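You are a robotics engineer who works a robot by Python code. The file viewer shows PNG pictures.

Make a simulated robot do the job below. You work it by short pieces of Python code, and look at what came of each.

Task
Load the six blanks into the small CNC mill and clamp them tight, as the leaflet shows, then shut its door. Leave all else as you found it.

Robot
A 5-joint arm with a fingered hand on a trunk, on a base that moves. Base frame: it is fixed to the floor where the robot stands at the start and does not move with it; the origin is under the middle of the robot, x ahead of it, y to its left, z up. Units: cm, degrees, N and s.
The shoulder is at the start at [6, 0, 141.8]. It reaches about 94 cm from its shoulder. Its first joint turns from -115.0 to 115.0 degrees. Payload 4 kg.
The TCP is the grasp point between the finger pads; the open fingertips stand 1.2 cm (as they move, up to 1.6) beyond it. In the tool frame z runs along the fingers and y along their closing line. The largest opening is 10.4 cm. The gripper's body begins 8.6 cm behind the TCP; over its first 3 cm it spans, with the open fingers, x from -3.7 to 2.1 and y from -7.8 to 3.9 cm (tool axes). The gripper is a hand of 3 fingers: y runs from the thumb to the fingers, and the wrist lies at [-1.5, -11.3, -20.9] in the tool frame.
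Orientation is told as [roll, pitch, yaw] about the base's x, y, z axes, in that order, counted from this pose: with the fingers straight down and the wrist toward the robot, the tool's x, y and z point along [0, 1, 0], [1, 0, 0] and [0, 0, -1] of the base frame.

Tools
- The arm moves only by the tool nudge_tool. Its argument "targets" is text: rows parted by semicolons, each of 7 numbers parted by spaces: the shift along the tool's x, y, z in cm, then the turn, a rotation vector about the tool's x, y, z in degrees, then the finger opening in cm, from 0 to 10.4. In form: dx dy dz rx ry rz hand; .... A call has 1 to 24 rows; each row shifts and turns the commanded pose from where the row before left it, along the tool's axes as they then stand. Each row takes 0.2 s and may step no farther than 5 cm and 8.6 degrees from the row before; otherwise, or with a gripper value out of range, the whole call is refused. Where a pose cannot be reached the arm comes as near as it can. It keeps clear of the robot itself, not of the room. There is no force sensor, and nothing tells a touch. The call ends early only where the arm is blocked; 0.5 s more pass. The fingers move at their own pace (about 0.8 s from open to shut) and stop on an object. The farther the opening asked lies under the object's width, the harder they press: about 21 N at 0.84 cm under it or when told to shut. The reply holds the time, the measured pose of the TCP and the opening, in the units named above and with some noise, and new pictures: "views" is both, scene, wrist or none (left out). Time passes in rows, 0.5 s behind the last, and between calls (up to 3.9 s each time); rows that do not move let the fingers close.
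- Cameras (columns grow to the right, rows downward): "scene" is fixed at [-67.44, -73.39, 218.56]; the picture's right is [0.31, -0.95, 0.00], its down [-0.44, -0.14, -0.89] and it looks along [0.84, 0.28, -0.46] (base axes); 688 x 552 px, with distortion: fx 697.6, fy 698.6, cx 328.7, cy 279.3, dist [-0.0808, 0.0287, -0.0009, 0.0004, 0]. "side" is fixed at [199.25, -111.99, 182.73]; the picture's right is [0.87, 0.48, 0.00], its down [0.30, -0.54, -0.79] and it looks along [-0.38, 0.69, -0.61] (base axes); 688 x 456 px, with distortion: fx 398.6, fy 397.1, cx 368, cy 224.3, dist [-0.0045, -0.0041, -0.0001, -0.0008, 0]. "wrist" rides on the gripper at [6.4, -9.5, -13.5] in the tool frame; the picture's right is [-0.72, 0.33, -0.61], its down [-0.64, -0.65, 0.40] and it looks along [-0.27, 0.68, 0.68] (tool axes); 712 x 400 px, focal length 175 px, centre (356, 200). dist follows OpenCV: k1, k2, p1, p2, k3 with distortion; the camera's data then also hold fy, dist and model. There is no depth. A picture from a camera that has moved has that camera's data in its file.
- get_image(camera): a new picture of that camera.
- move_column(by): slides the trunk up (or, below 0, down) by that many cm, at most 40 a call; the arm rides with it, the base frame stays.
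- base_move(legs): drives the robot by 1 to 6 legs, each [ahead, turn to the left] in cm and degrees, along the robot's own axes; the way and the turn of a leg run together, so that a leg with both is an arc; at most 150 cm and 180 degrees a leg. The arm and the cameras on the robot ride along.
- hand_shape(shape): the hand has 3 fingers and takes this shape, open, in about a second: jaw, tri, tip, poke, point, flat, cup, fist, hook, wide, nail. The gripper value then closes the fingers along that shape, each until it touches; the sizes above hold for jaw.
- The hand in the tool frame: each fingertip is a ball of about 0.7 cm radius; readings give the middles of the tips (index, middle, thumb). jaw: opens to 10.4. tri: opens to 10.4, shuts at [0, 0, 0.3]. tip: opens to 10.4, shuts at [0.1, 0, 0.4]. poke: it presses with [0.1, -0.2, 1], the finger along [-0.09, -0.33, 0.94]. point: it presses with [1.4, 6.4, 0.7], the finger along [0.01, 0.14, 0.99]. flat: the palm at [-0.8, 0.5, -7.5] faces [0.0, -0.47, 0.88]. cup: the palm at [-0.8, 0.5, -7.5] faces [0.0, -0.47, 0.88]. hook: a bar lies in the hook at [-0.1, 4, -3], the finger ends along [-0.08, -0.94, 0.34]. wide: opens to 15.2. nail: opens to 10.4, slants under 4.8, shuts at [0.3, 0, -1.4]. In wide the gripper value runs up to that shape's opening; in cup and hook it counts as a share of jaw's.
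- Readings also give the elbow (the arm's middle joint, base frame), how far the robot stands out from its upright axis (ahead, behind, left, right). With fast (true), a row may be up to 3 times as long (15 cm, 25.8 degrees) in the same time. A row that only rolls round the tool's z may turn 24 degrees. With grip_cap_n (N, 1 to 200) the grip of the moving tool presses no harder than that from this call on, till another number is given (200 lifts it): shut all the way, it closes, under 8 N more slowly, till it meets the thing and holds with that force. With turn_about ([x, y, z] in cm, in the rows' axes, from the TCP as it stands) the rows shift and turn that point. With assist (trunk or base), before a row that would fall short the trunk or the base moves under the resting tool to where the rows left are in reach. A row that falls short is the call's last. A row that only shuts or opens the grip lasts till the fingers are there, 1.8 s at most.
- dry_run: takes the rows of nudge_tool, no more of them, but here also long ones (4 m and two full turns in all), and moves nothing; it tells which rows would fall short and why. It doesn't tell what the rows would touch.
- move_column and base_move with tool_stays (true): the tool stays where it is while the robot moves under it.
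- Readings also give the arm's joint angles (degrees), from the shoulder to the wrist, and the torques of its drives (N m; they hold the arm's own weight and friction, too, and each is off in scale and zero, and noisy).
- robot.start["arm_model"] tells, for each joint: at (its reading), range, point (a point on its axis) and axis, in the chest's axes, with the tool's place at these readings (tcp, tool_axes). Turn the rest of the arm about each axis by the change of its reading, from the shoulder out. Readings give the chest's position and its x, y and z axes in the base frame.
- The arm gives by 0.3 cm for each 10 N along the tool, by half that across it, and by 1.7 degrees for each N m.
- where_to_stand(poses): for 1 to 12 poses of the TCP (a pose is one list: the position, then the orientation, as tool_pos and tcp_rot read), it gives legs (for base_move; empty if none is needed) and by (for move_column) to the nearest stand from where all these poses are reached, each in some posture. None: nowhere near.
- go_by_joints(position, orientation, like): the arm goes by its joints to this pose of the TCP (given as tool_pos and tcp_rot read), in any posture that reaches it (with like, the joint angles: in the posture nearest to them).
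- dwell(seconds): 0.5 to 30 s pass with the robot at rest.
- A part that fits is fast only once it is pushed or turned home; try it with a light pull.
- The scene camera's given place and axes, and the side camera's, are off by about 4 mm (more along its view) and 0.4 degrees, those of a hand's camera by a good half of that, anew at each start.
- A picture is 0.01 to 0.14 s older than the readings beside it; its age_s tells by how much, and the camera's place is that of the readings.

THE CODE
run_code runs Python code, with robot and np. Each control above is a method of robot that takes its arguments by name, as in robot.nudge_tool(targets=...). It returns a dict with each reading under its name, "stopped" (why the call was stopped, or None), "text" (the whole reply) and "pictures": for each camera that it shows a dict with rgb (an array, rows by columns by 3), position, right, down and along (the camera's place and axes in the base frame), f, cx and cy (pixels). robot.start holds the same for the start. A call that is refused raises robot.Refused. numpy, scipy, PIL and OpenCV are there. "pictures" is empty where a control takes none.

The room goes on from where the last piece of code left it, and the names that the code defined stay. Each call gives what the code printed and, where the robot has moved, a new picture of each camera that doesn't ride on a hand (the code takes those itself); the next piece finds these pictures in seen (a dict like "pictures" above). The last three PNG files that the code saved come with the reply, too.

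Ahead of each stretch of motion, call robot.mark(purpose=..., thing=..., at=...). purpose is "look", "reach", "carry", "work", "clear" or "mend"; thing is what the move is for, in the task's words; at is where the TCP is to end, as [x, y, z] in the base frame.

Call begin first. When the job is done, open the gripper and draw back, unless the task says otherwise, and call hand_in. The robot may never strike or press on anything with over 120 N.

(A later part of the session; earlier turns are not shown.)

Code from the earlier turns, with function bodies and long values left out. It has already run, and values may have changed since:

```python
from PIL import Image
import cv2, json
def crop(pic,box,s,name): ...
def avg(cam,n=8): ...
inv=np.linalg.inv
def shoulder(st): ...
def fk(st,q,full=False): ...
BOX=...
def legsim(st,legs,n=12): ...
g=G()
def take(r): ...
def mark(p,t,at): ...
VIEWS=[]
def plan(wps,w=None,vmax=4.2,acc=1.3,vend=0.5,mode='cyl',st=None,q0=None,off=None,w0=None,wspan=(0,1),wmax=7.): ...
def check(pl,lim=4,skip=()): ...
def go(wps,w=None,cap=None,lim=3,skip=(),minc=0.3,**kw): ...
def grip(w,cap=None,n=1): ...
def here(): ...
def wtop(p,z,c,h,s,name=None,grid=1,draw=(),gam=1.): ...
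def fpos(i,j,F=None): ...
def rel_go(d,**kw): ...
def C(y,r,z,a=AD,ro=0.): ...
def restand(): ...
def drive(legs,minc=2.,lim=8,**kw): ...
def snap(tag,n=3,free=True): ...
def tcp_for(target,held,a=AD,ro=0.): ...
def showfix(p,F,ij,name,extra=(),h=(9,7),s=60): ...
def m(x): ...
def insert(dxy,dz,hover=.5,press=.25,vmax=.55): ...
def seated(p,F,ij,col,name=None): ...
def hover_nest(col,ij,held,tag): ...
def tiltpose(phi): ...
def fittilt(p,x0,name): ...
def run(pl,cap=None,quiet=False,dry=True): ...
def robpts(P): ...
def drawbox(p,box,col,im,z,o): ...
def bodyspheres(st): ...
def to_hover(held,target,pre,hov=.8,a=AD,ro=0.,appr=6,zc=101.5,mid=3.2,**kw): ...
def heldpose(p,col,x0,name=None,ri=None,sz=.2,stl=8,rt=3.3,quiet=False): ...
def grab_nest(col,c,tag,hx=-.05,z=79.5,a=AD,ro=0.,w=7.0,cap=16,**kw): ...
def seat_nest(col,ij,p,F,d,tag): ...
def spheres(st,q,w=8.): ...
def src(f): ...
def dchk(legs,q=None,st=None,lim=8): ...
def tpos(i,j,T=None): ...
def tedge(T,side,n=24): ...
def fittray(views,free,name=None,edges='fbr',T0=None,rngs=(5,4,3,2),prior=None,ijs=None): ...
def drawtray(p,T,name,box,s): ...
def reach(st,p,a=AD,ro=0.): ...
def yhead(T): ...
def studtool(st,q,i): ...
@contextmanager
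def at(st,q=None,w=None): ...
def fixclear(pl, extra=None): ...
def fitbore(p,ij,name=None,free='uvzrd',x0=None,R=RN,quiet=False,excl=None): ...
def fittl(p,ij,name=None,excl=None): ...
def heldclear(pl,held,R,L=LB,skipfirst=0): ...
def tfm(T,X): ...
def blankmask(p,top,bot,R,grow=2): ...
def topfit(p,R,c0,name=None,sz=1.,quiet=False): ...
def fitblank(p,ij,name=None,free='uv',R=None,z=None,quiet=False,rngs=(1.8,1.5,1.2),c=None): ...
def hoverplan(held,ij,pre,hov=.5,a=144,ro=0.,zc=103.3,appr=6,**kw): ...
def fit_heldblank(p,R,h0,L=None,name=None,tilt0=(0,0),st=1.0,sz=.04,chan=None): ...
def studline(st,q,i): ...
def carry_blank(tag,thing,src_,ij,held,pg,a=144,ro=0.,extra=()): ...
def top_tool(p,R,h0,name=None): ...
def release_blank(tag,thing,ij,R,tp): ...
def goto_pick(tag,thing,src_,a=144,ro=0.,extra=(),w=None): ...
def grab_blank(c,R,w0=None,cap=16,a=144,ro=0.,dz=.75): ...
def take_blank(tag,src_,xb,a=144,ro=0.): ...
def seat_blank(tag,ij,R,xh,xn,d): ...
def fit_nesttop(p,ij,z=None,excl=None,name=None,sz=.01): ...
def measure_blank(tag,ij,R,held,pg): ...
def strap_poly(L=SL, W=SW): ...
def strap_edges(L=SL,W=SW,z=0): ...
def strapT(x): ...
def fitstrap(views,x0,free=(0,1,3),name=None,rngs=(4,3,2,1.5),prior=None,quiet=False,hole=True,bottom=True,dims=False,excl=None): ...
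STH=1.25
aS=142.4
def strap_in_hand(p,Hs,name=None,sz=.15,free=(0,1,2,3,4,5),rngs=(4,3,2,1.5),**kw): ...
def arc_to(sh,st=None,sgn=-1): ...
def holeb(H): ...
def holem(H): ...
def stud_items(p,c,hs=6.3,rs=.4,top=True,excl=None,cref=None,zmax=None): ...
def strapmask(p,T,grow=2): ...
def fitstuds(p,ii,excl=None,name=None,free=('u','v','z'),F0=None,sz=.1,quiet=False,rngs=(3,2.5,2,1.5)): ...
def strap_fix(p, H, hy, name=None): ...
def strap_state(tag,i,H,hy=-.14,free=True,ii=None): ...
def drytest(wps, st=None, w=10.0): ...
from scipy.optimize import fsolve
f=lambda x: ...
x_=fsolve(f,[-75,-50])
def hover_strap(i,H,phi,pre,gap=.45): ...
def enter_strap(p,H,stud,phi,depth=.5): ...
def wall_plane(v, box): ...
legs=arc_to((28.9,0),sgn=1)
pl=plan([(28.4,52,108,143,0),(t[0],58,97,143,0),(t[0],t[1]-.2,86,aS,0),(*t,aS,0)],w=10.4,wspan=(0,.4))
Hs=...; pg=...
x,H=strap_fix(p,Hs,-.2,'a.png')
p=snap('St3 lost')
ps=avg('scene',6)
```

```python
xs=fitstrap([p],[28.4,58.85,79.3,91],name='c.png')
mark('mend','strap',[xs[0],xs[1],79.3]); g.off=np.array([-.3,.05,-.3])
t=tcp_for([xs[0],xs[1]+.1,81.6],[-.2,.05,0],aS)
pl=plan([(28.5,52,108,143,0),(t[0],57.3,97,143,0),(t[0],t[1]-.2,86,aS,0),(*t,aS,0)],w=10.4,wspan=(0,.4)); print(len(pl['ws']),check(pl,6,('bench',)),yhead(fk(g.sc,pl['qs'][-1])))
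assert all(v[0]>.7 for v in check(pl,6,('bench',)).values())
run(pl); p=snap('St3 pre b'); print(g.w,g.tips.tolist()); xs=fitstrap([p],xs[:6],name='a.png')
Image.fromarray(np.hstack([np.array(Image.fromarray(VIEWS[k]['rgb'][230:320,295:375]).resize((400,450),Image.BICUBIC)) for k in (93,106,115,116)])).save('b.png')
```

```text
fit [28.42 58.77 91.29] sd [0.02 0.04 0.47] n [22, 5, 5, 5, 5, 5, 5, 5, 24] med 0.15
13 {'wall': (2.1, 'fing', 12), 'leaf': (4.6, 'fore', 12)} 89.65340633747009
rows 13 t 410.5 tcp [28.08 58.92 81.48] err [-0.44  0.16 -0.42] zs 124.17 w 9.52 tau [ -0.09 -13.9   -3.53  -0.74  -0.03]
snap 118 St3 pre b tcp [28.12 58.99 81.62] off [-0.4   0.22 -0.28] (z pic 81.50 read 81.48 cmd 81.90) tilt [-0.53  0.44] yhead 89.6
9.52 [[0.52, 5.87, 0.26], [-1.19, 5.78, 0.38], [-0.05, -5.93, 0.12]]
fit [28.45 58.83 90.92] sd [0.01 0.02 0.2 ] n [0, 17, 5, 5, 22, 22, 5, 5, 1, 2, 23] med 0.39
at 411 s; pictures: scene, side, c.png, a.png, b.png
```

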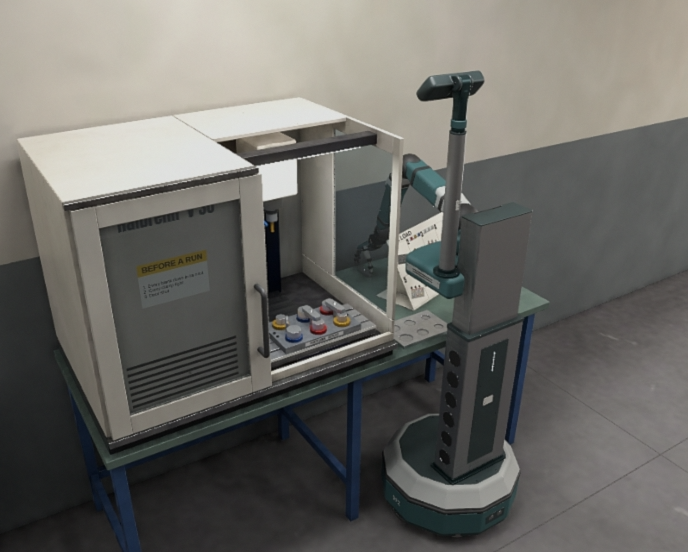

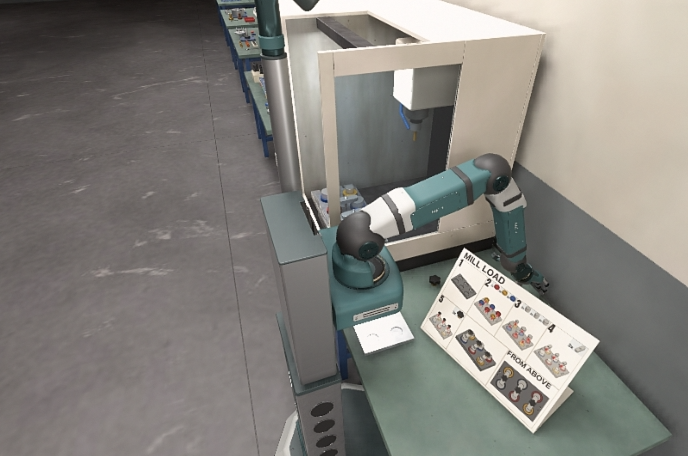

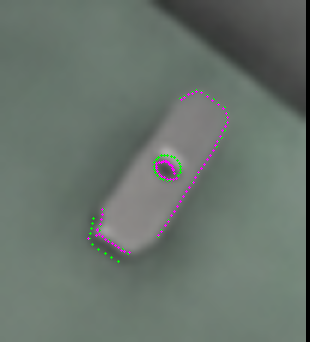

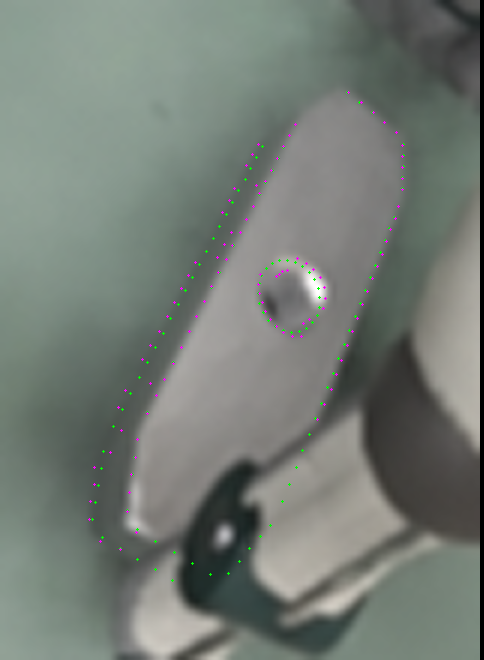

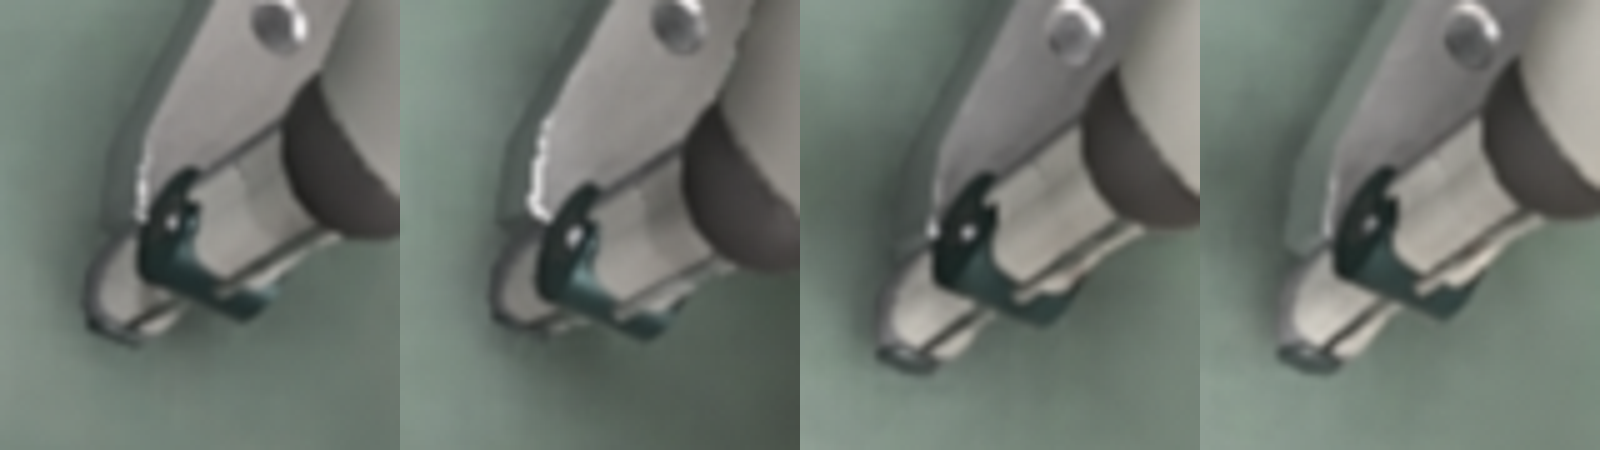

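```python
p=snap('St3 pre c'); print(g.w,g.tips.tolist())
Image.fromarray(np.hstack([np.array(Image.fromarray(VIEWS[k]['rgb'][170:325,295:440]).resize((435,465),Image.BICUBIC)) for k in (91,104,113,119)])).save('a.png')
r=robot.get_image(camera='wrist'); print({k:v for k,v in r.items() if k not in('pictures',)})
```

```text
snap 119 St3 pre c tcp [28.12 58.98 81.62] off [-0.4   0.22 -0.28] (z pic 81.51 read 81.48 cmd 81.90) tilt [-0.52  0.43] yhead 89.6
9.52 [[0.52, 5.87, 0.26], [-1.19, 5.78, 0.38], [-0.05, -5.93, 0.12]]
{'stopped': None, 'text': 'taken', 'taken': ''}
at 414 s; pictures: a.png
```

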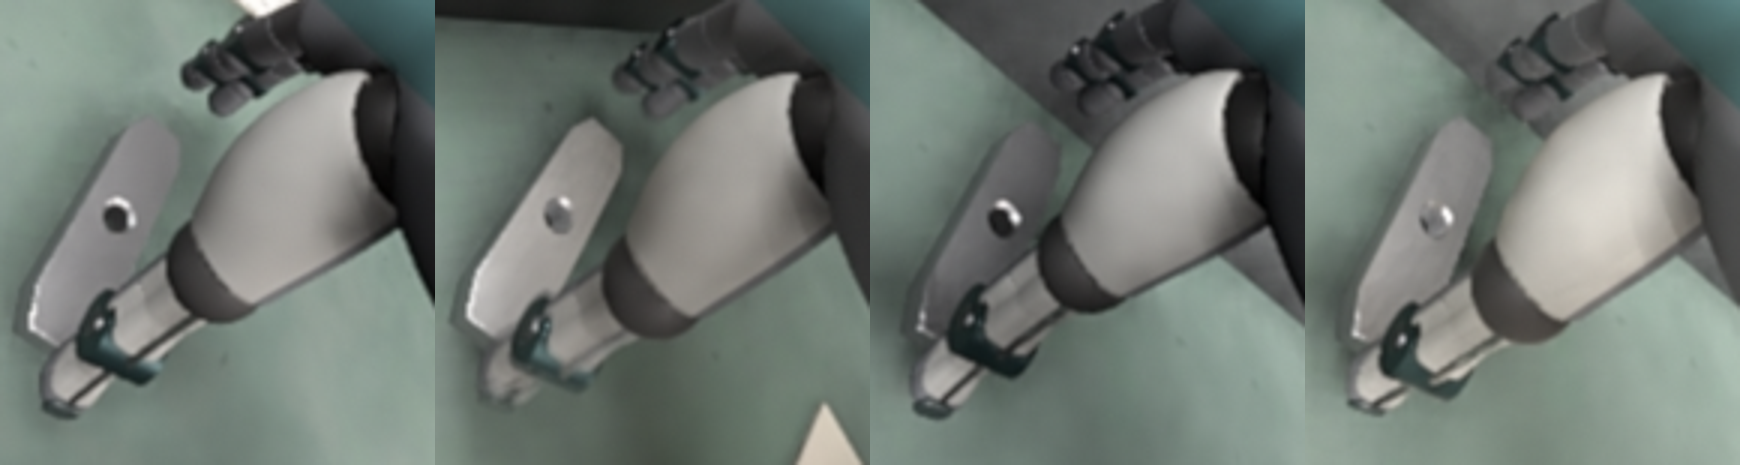

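```python
xs=fitstrap([p],xs[:6]); a3=142.8; g.off[2]=-.38
t=tcp_for([xs[0],xs[1],79.3],[-.25,.05,-.03],a3,0); print(t)
go([(t[0],t[1],80.9,a3,0),(*t,a3,0)],mode='lin',skip=('bench',),vmax=.8,vend=.3)
p=snap('St3 down b',free=False); print(g.w,g.tips.tolist()); xs=fitstrap([p],xs[:6],free=(0,1,3),name='a.png'); hh=(inv(p['T'])@[*xs[:3],1])[:3]; print('in hand',hh)
for tp_ in g.tips: print((p['T']@[*tp_,1])[:3])
```

```text
fit [28.44 58.83 90.98] sd [0.01 0.02 0.2 ] n [0, 17, 5, 5, 22, 22, 5, 5, 1, 2, 24] med 0.39
[28.19 58.78 79.27]
near {'wall': (2.2, 'fing', 0)}
rows 4 t 416.7 tcp [28.25 58.7  79.25] err [-0.34  0.14 -0.4 ] zs 124.17 w 9.52 tau [ -0.53 -13.97  -3.82  -0.8    0.01]
snap 120 St3 down b tcp [28.22 58.71 79.27] off [-0.37  0.15 -0.38] (z pic 79.27 read 79.25 cmd 79.65) tilt [-0.52  0.38] yhead 89.6
9.52 [[0.52, 5.87, 0.26], [-1.19, 5.78, 0.38], [-0.05, -5.93, 0.12]]
fit [28.38 58.77 91.39] sd [0.01 0.02 0.31] n [0, 0, 3, 5, 22, 22, 5, 2, 1, 1, 24] med 0.35
in hand [-0.16  0.07 -0.03]
[27.74 64.58 79.05]
[29.45 64.48 78.91]
[28.23 52.78 79.11]
at 417 s; pictures: scene, side, a.png
```

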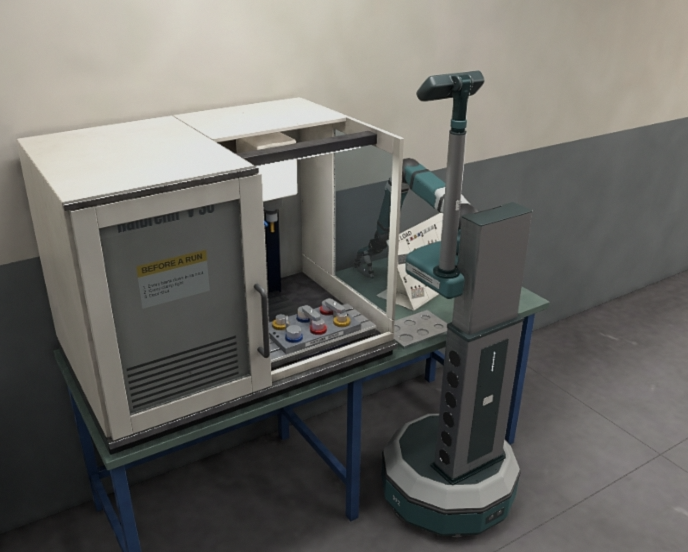

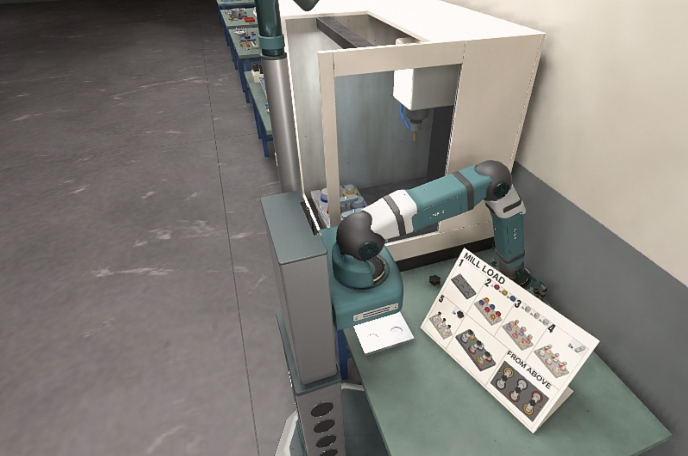

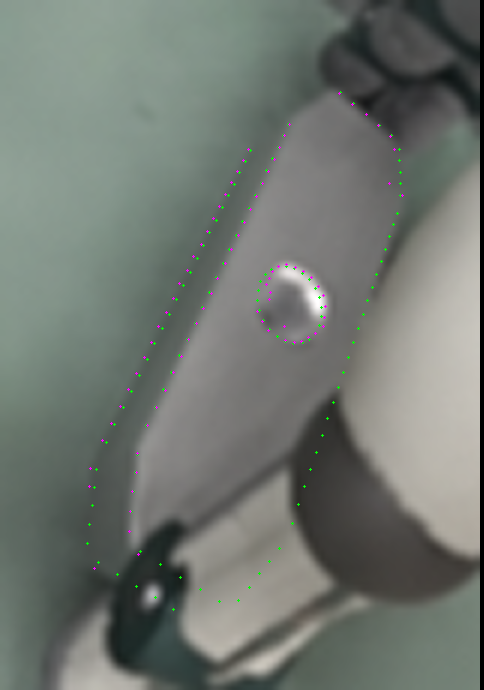

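```python
grip(7.4,16); g.hold=g.w
pg=snap('St3 gripped b',free=False); print(g.tips.tolist()); xs=fitstrap([pg],xs[:6],free=(0,1,3)); Hs=inv(pg['T'])@strapT(xs); print('in hand',Hs[:3,3],xs[3])
Image.fromarray(np.hstack([np.array(Image.fromarray(VIEWS[k]['rgb'][180:320,295:385]).resize((450,700),Image.BICUBIC)) for k in (93,106,115,len(VIEWS)-1)])).save('b.png')
```

```text
grip w 8.83 tips [[0.6, 5.07, 0.36], [-1.16, 5.21, 0.42], [0.04, -5.08, 0.3]] tcp [28.26 58.68 79.28] err [-0.34  0.12 -0.37] tau [ -0.51 -13.82  -3.8   -0.58   0.02] None
snap 121 St3 gripped b tcp [28.22 58.68 79.28] off [-0.37  0.12 -0.37] (z pic 79.29 read 79.28 cmd 79.65) tilt [-0.52  0.33] yhead 89.6
[[0.6, 5.07, 0.36], [-1.16, 5.21, 0.42], [0.04, -5.08, 0.3]]
fit [28.36 58.94 91.22] sd [0.01 0.02 0.3 ] n [0, 1, 4, 5, 22, 22, 4, 4, 0, 0, 24] med 0.37
in hand [-0.14  0.26 -0.02] 91.21871867239899
at 420 s; pictures: scene, side, b.png
```

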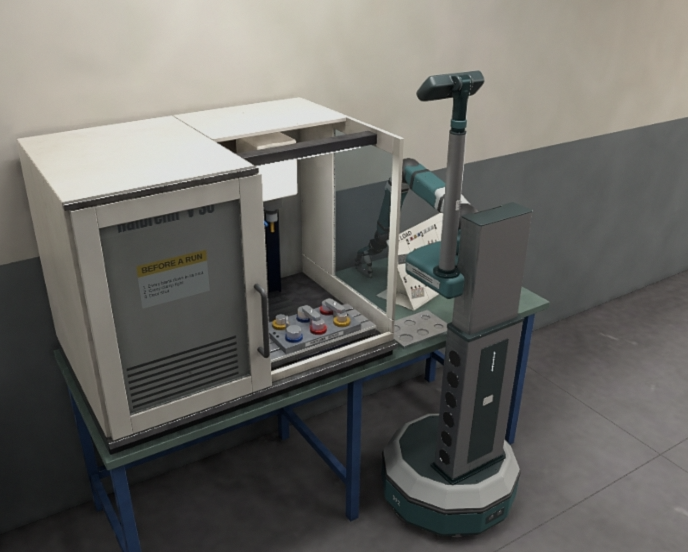

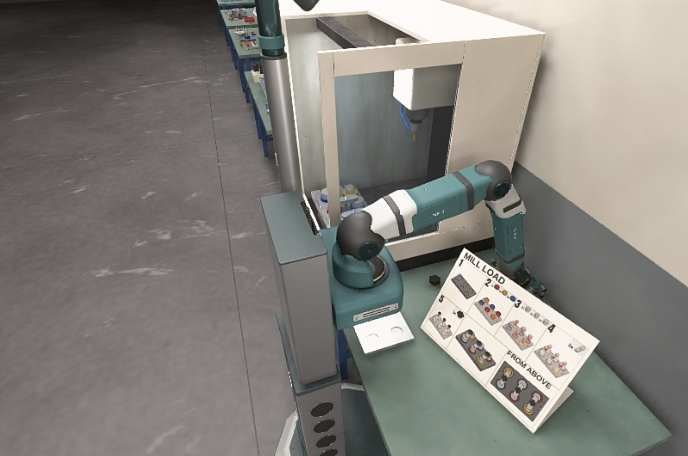

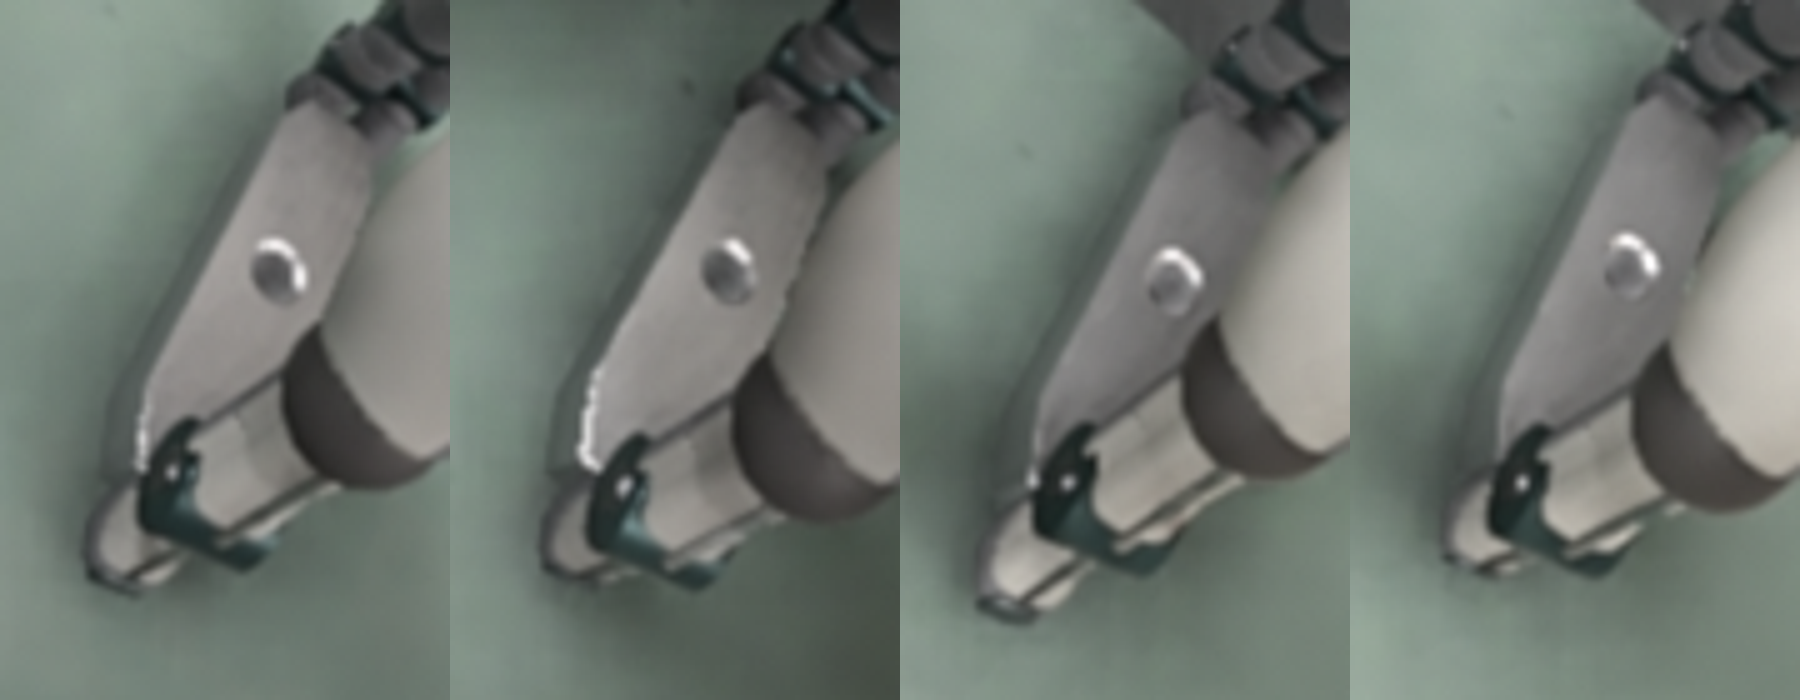

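```python
mark('carry','strap',fpos(-1,0)+[0,0,5.1])
rel_go([0,-.2,2.],vmax=.6,vend=.3,acc=.25)
p=snap('St3 lifted b'); print(g.w,g.tips.tolist()); x,H=strap_fix(p,Hs,.15,'a.png')
Image.fromarray(np.hstack([np.array(Image.fromarray(v['rgb'][180:310,285:385]).resize((600,780),Image.BICUBIC)) for v in (pg,p)])).save('b.png')
```

```text
rows 4 t 421.3 tcp [28.3  58.53 81.26] err [-0.3   0.17 -0.39] zs 124.17 w 8.71 tau [ -0.77 -15.09  -4.53  -0.97   0.05]
snap 122 St3 lifted b tcp [28.21 58.66 81.33] off [-0.38  0.3  -0.32] (z pic 81.14 read 81.26 cmd 81.65) tilt [-0.5   0.36] yhead 89.6
8.71 [[0.72, 5.16, 0.43], [-1.21, 5.03, 0.43], [-0.12, -5.0, 0.32]]
fit [28.31 58.89 81.34 92.5   0.37  6.63] sd [0.01 0.02 0.   0.37 0.57 0.64] n [0, 3, 5, 5, 20, 22, 4, 5, 0, 0, 24] med 0.14
in hand [-0.1   0.23 -0.02] pose [28.31 58.89 81.34 92.5   0.37  6.63]
height by y-constraint -0.12
at 421 s; pictures: scene, side, a.png, b.png
```

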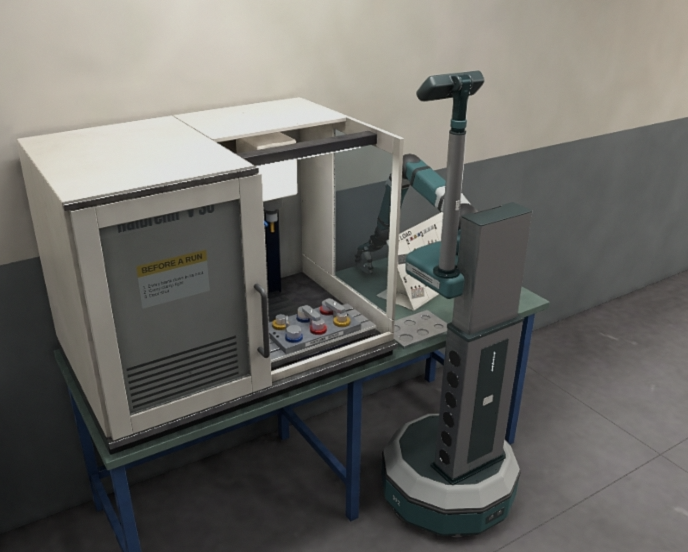

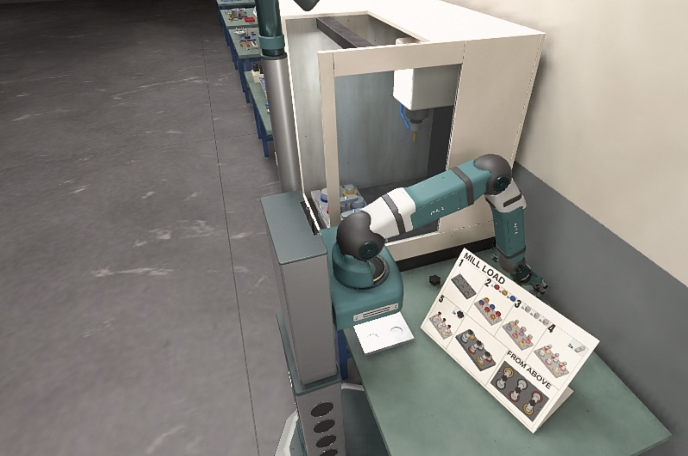

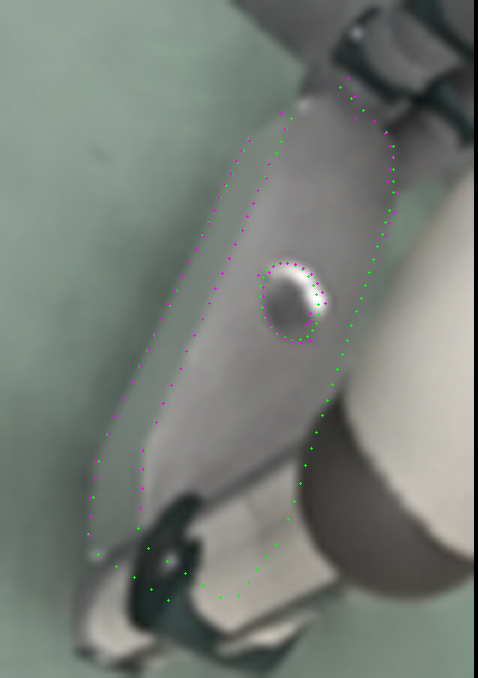

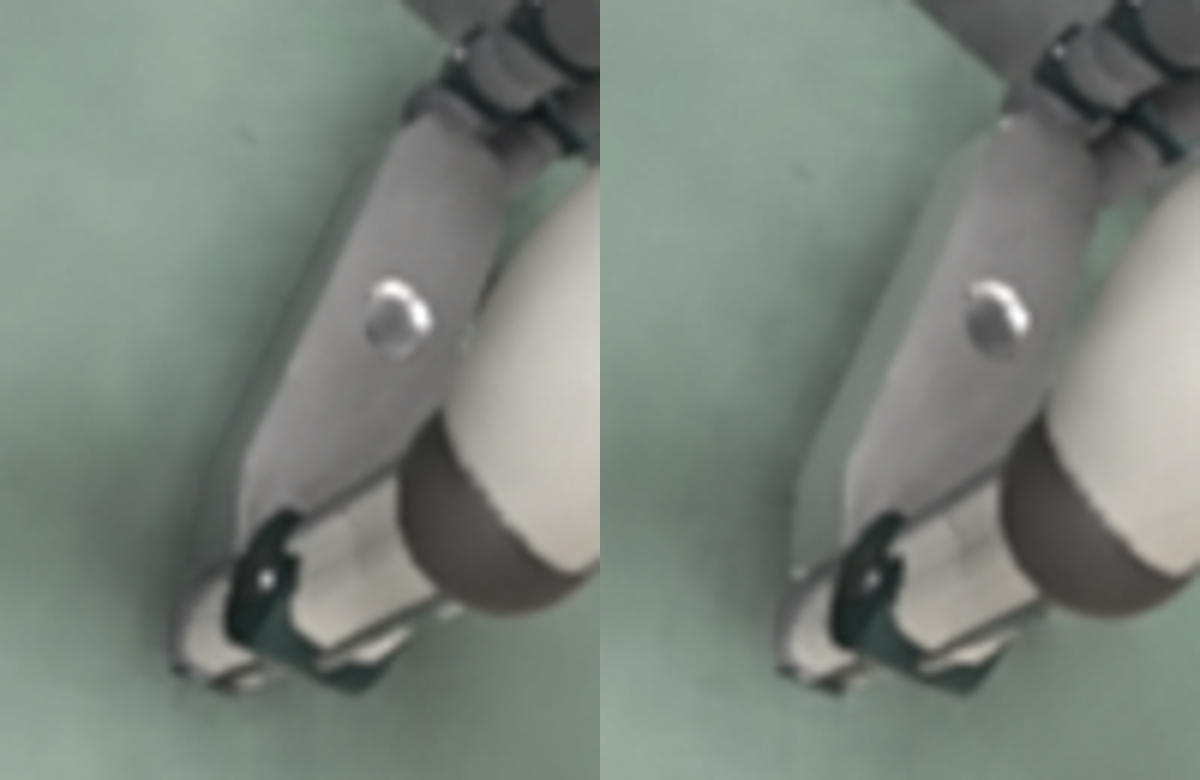

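```python
take(robot.dwell(seconds=4)); p2=snap('St3 dwell'); print(g.w,g.tips.tolist()); x,H=strap_fix(p2,Hs,.15,'a.png')
Image.fromarray(np.hstack([np.array(Image.fromarray(v['rgb'][180:310,285:385]).resize((600,780),Image.BICUBIC)) for v in (p,p2)])).save('b.png')
```

```text
snap 123 St3 dwell tcp [28.19 58.66 81.31] off [-0.4   0.3  -0.34] (z pic 81.12 read 81.24 cmd 81.65) tilt [-0.5   0.34] yhead 89.6
8.74 [[0.65, 5.09, 0.38], [-1.14, 5.1, 0.49], [-0.04, -4.97, 0.35]]
fit [28.23 58.9  81.33 95.29  6.79  7.1 ] sd [0.01 0.03 0.   0.41 0.67 0.6 ] n [0, 4, 5, 5, 21, 21, 4, 5, 0, 0, 24] med 0.17
in hand [-0.04  0.24 -0.01] pose [28.23 58.9  81.33 95.29  6.79  7.1 ]
height by y-constraint -0.15
at 425 s; pictures: scene, side, a.png, b.png
```

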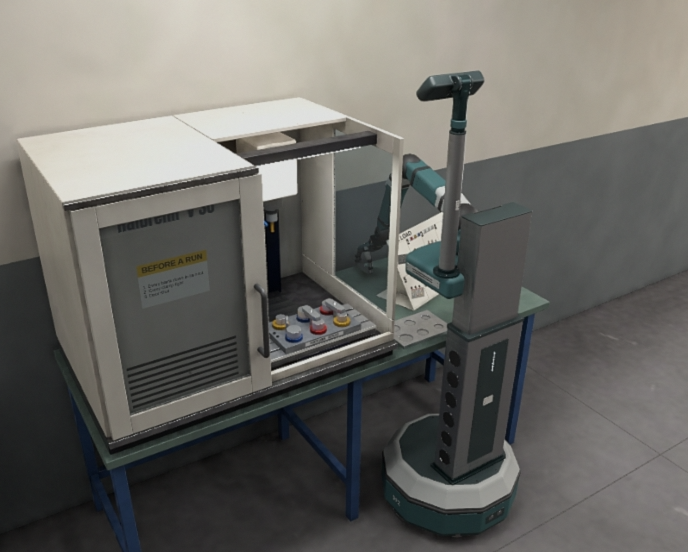

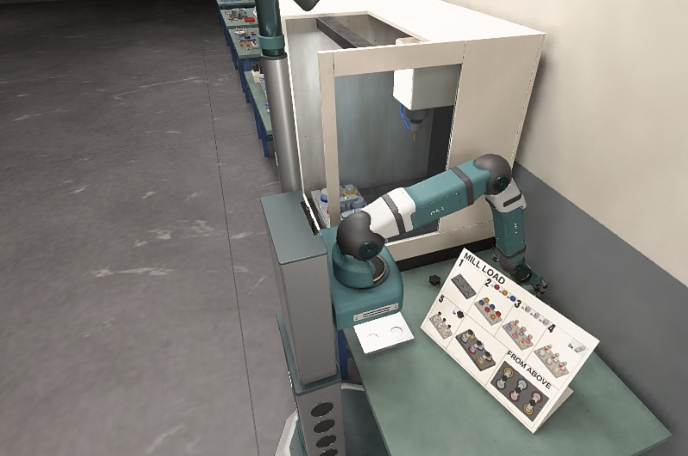

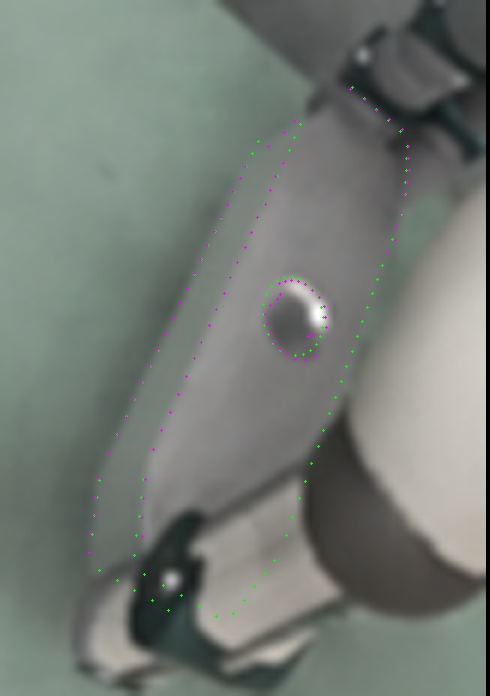

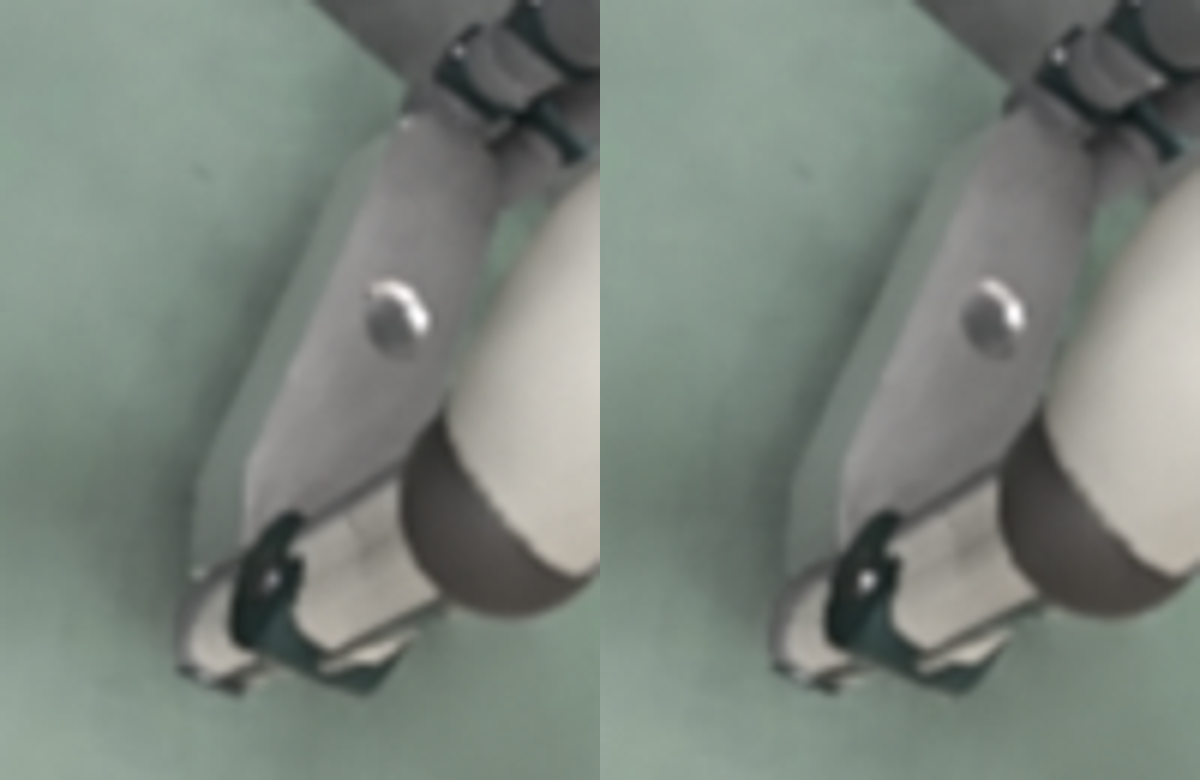

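```python
take(robot.dwell(seconds=6)); p3=snap('St3 dwell 2'); print(g.w,g.tips.tolist())
Image.fromarray(np.hstack([np.array(Image.fromarray(v['rgb'][180:310,295:385]).resize((540,780),Image.BICUBIC)) for v in (p,p2,p3)])).save('b.png')
def shift(a,b,box):
    A,B=[v['rgb'][box[1]:box[3],box[0]:box[2]].astype(np.float32).mean(2) for v in (a,b)]
    M=np.eye(2,3,dtype=np.float32); cv2.findTransformECC(A,B,M,cv2.MOTION_TRANSLATION,(3,100,1e-5),None,1); return M[:,2]
for nm,box in [('hole',(342,222,361,244)),('near',(322,250,342,278)),('thumb',(330,262,365,296)),('far',(340,196,372,216))]: print(nm,shift(p,p2,box),shift(p2,p3,box))
```

```text
snap 124 St3 dwell 2 tcp [28.19 58.65 81.31] off [-0.4   0.29 -0.34] (z pic 81.12 read 81.25 cmd 81.65) tilt [-0.5   0.34] yhead 89.6
8.66 [[0.65, 5.09, 0.38], [-1.0, 5.01, 0.38], [-0.02, -5.14, 0.34]]
hole [-0.47 -0.29] [-0.26  0.15]
near [-0.55 -0.17] [-0.27  0.2 ]
thumb [-0.49 -0.12] [-0.38  0.77]
far [-0.31 -0.34] [-0.28 -0.36]
at 431 s; pictures: scene, side, b.png
```

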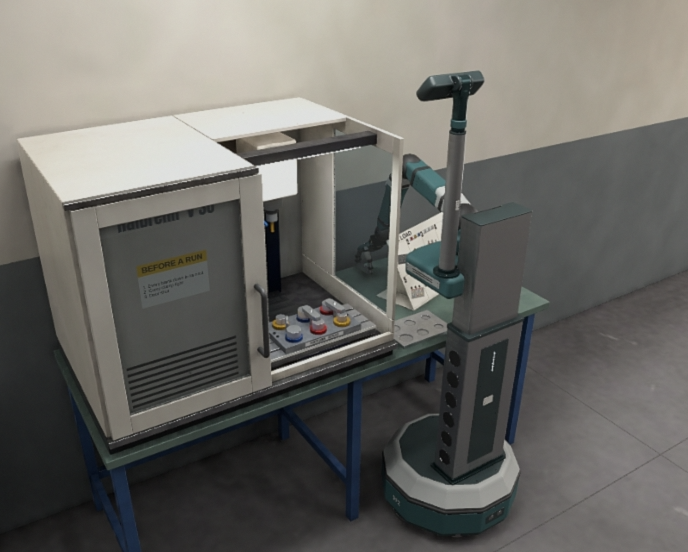

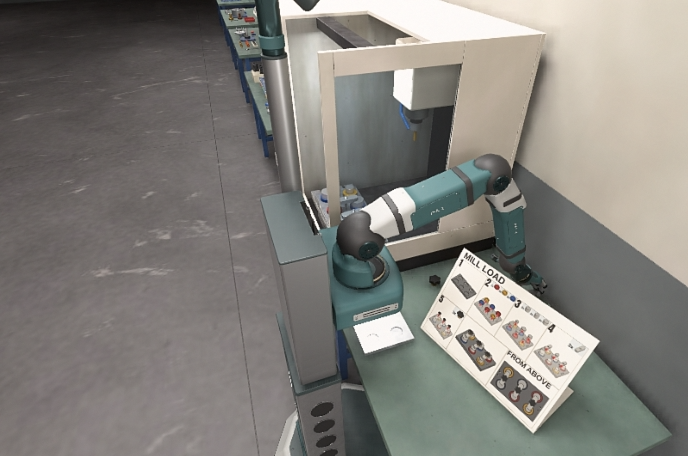

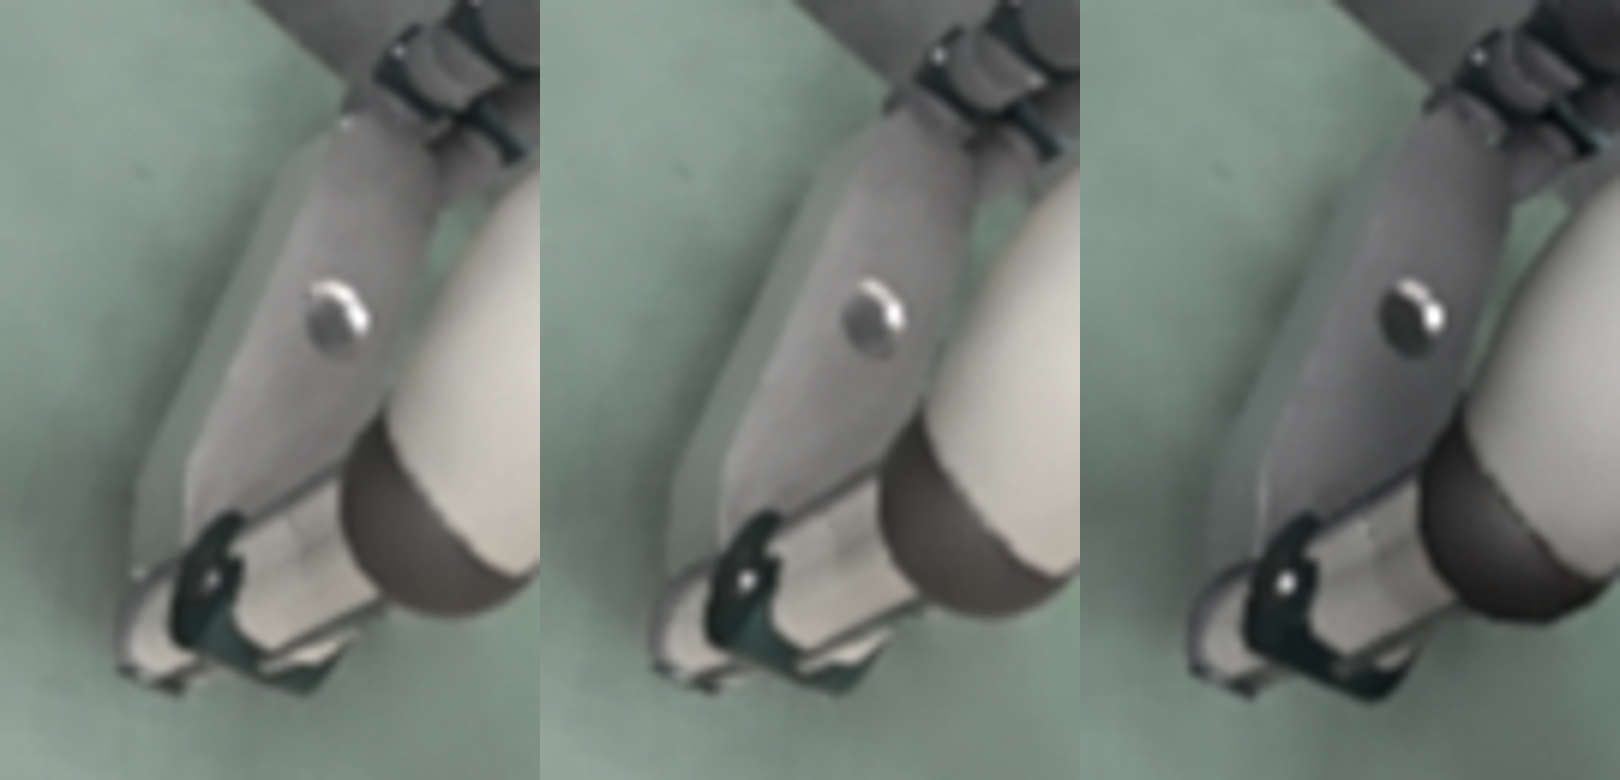

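```python
import inspect
print(H, Hs, STH, g.hold)
from PIL import Image
p=avg('wrist',2); Image.fromarray(np.clip(p['rgb'],0,255).astype(np.uint8)).resize((1424,800)).save('a.png')
p=avg('scene',1); Image.fromarray(np.clip(p['rgb'],0,255).astype(np.uint8)).save('b.png')
p=avg('side',1); Image.fromarray(np.clip(p['rgb'],0,255).astype(np.uint8)).save('c.png')
print(here(),shoulder(g.sc),BOX)
pl=plan([(28.4,58.5,87,142.8,0),(28.4,57.5,97,142.8,0),(28.6,52,108,143,0),C(0,42,111)],acc=.8)
print(len(pl['ws']),check(pl,8),pl['qs'][-1])
```

```text
[[-0.99  0.09 -0.13 -0.04]
 [ 0.1   0.99 -0.1   0.24]
 [ 0.12 -0.11 -0.99 -0.01]
 [ 0.    0.    0.    1.  ]] [[-1.    0.03  0.01 -0.14]
 [ 0.03  1.    0.01  0.26]
 [-0.01  0.01 -1.   -0.02]
 [ 0.    0.    0.    1.  ]] 1.25 8.83
[28.19 58.65 81.31] [ 29.66  -0.23 124.17] {'bench': (-104, 79.3, -2.9, 66.7, 72, 78.04487047171992), 'rwall': (-1.6, 0.6, 0, 67, 77, 157.5), 'post': (-3.9, 0.4, -0.6, 3.5, 77, 157.5), 'cab': (-104, -49, -2.8, 67, 77, 157.5), 'handle': (-54.5, -52, -9, -2, 97, 123), 'sill': (-50, 0, -2.8, 2, 77, 87), 'plate': (-46, -4, 2, 22, 77, 92.35), 'beam': (-50, 0, 12, 20, 151, 157), 'head': (-35, -18, 34, 66, 130, 157), 'spindle': (-31, -22, 36, 45, 115, 130), 'wall': (-300, 300, 68.6, 90, 0, 300), 'leg1': (-14.5, -8, 0, 6, 0, 73), 'leg2': (71.5, 77, 0, 6.5, 0, 73), 'leg0': (-101, -93, 0, 6, 0, 73), 'bar2': (72, 77, 3, 63, 16, 24), 'plinth': (-2, 1.35, 0, 67, 77, 82.4)}
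15 {'bench': (4.2, 'thumb', 0), 'wall': (4.0, 'fing', 1), 'leaf': (4.6, 'fore', 0)} [  2.6    3.05 138.94   1.01   0.  ]
at 431 s; pictures: a.png, b.png, c.png
```

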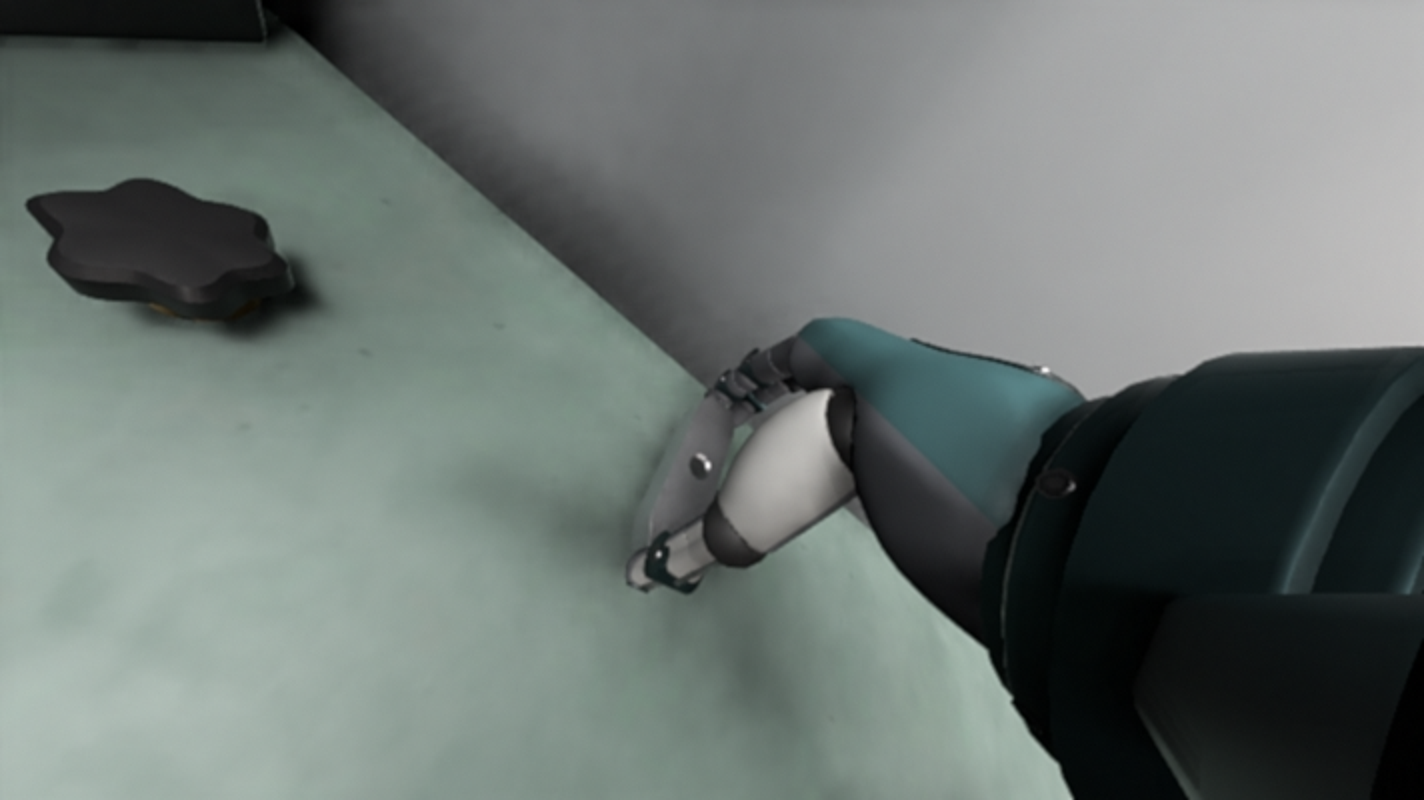

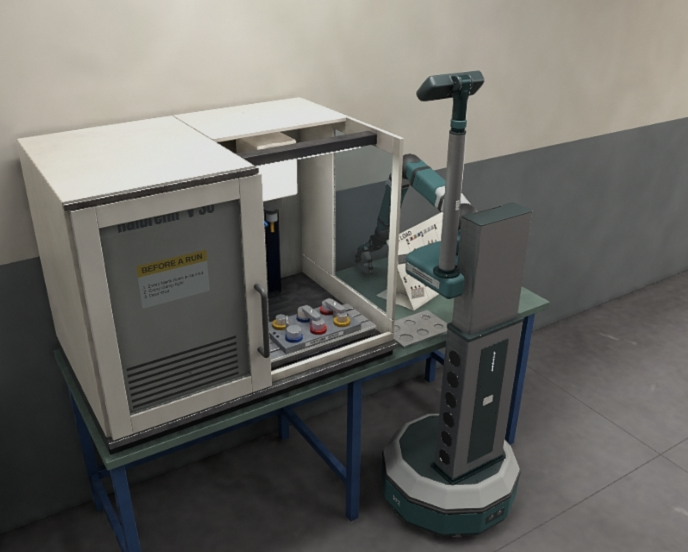

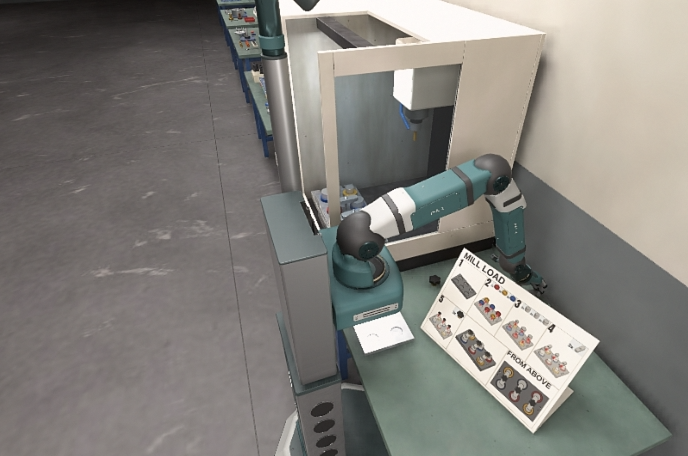

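```python
p_pre=snap('s3 before lift')
mark('carry','third strap',(-34.75,11.9,97.6))
run(pl)
p=snap('s3 lifted'); crop(p,(280,150,440,330),6,'a.png'); print(g.tips.tolist())
crop(p_pre,(280,150,440,330),6,'b.png')
```

```text
snap 125 s3 before lift tcp [28.19 58.65 81.31] off [-0.4   0.29 -0.34] (z pic 81.12 read 81.25 cmd 81.65) tilt [-0.5   0.34] yhead 89.6
rows 15 t 434.6 tcp [ 29.28  41.47 110.72] err [ 0.11 -0.   -0.62] zs 124.17 w 8.72 tau [-0.27 -6.68 -7.28 -0.99  0.01]
snap 126 s3 lifted tcp [ 29.05  41.53 110.83] off [-0.13  0.06 -0.51] (z pic 110.51 read 110.72 cmd 111.34) tilt [-0.34 -0.06] yhead 88.7
[[0.68, 5.1, 0.37], [-0.98, 4.88, 0.59], [-0.02, -5.14, 0.34]]
at 435 s; pictures: scene, side, a.png, b.png
```

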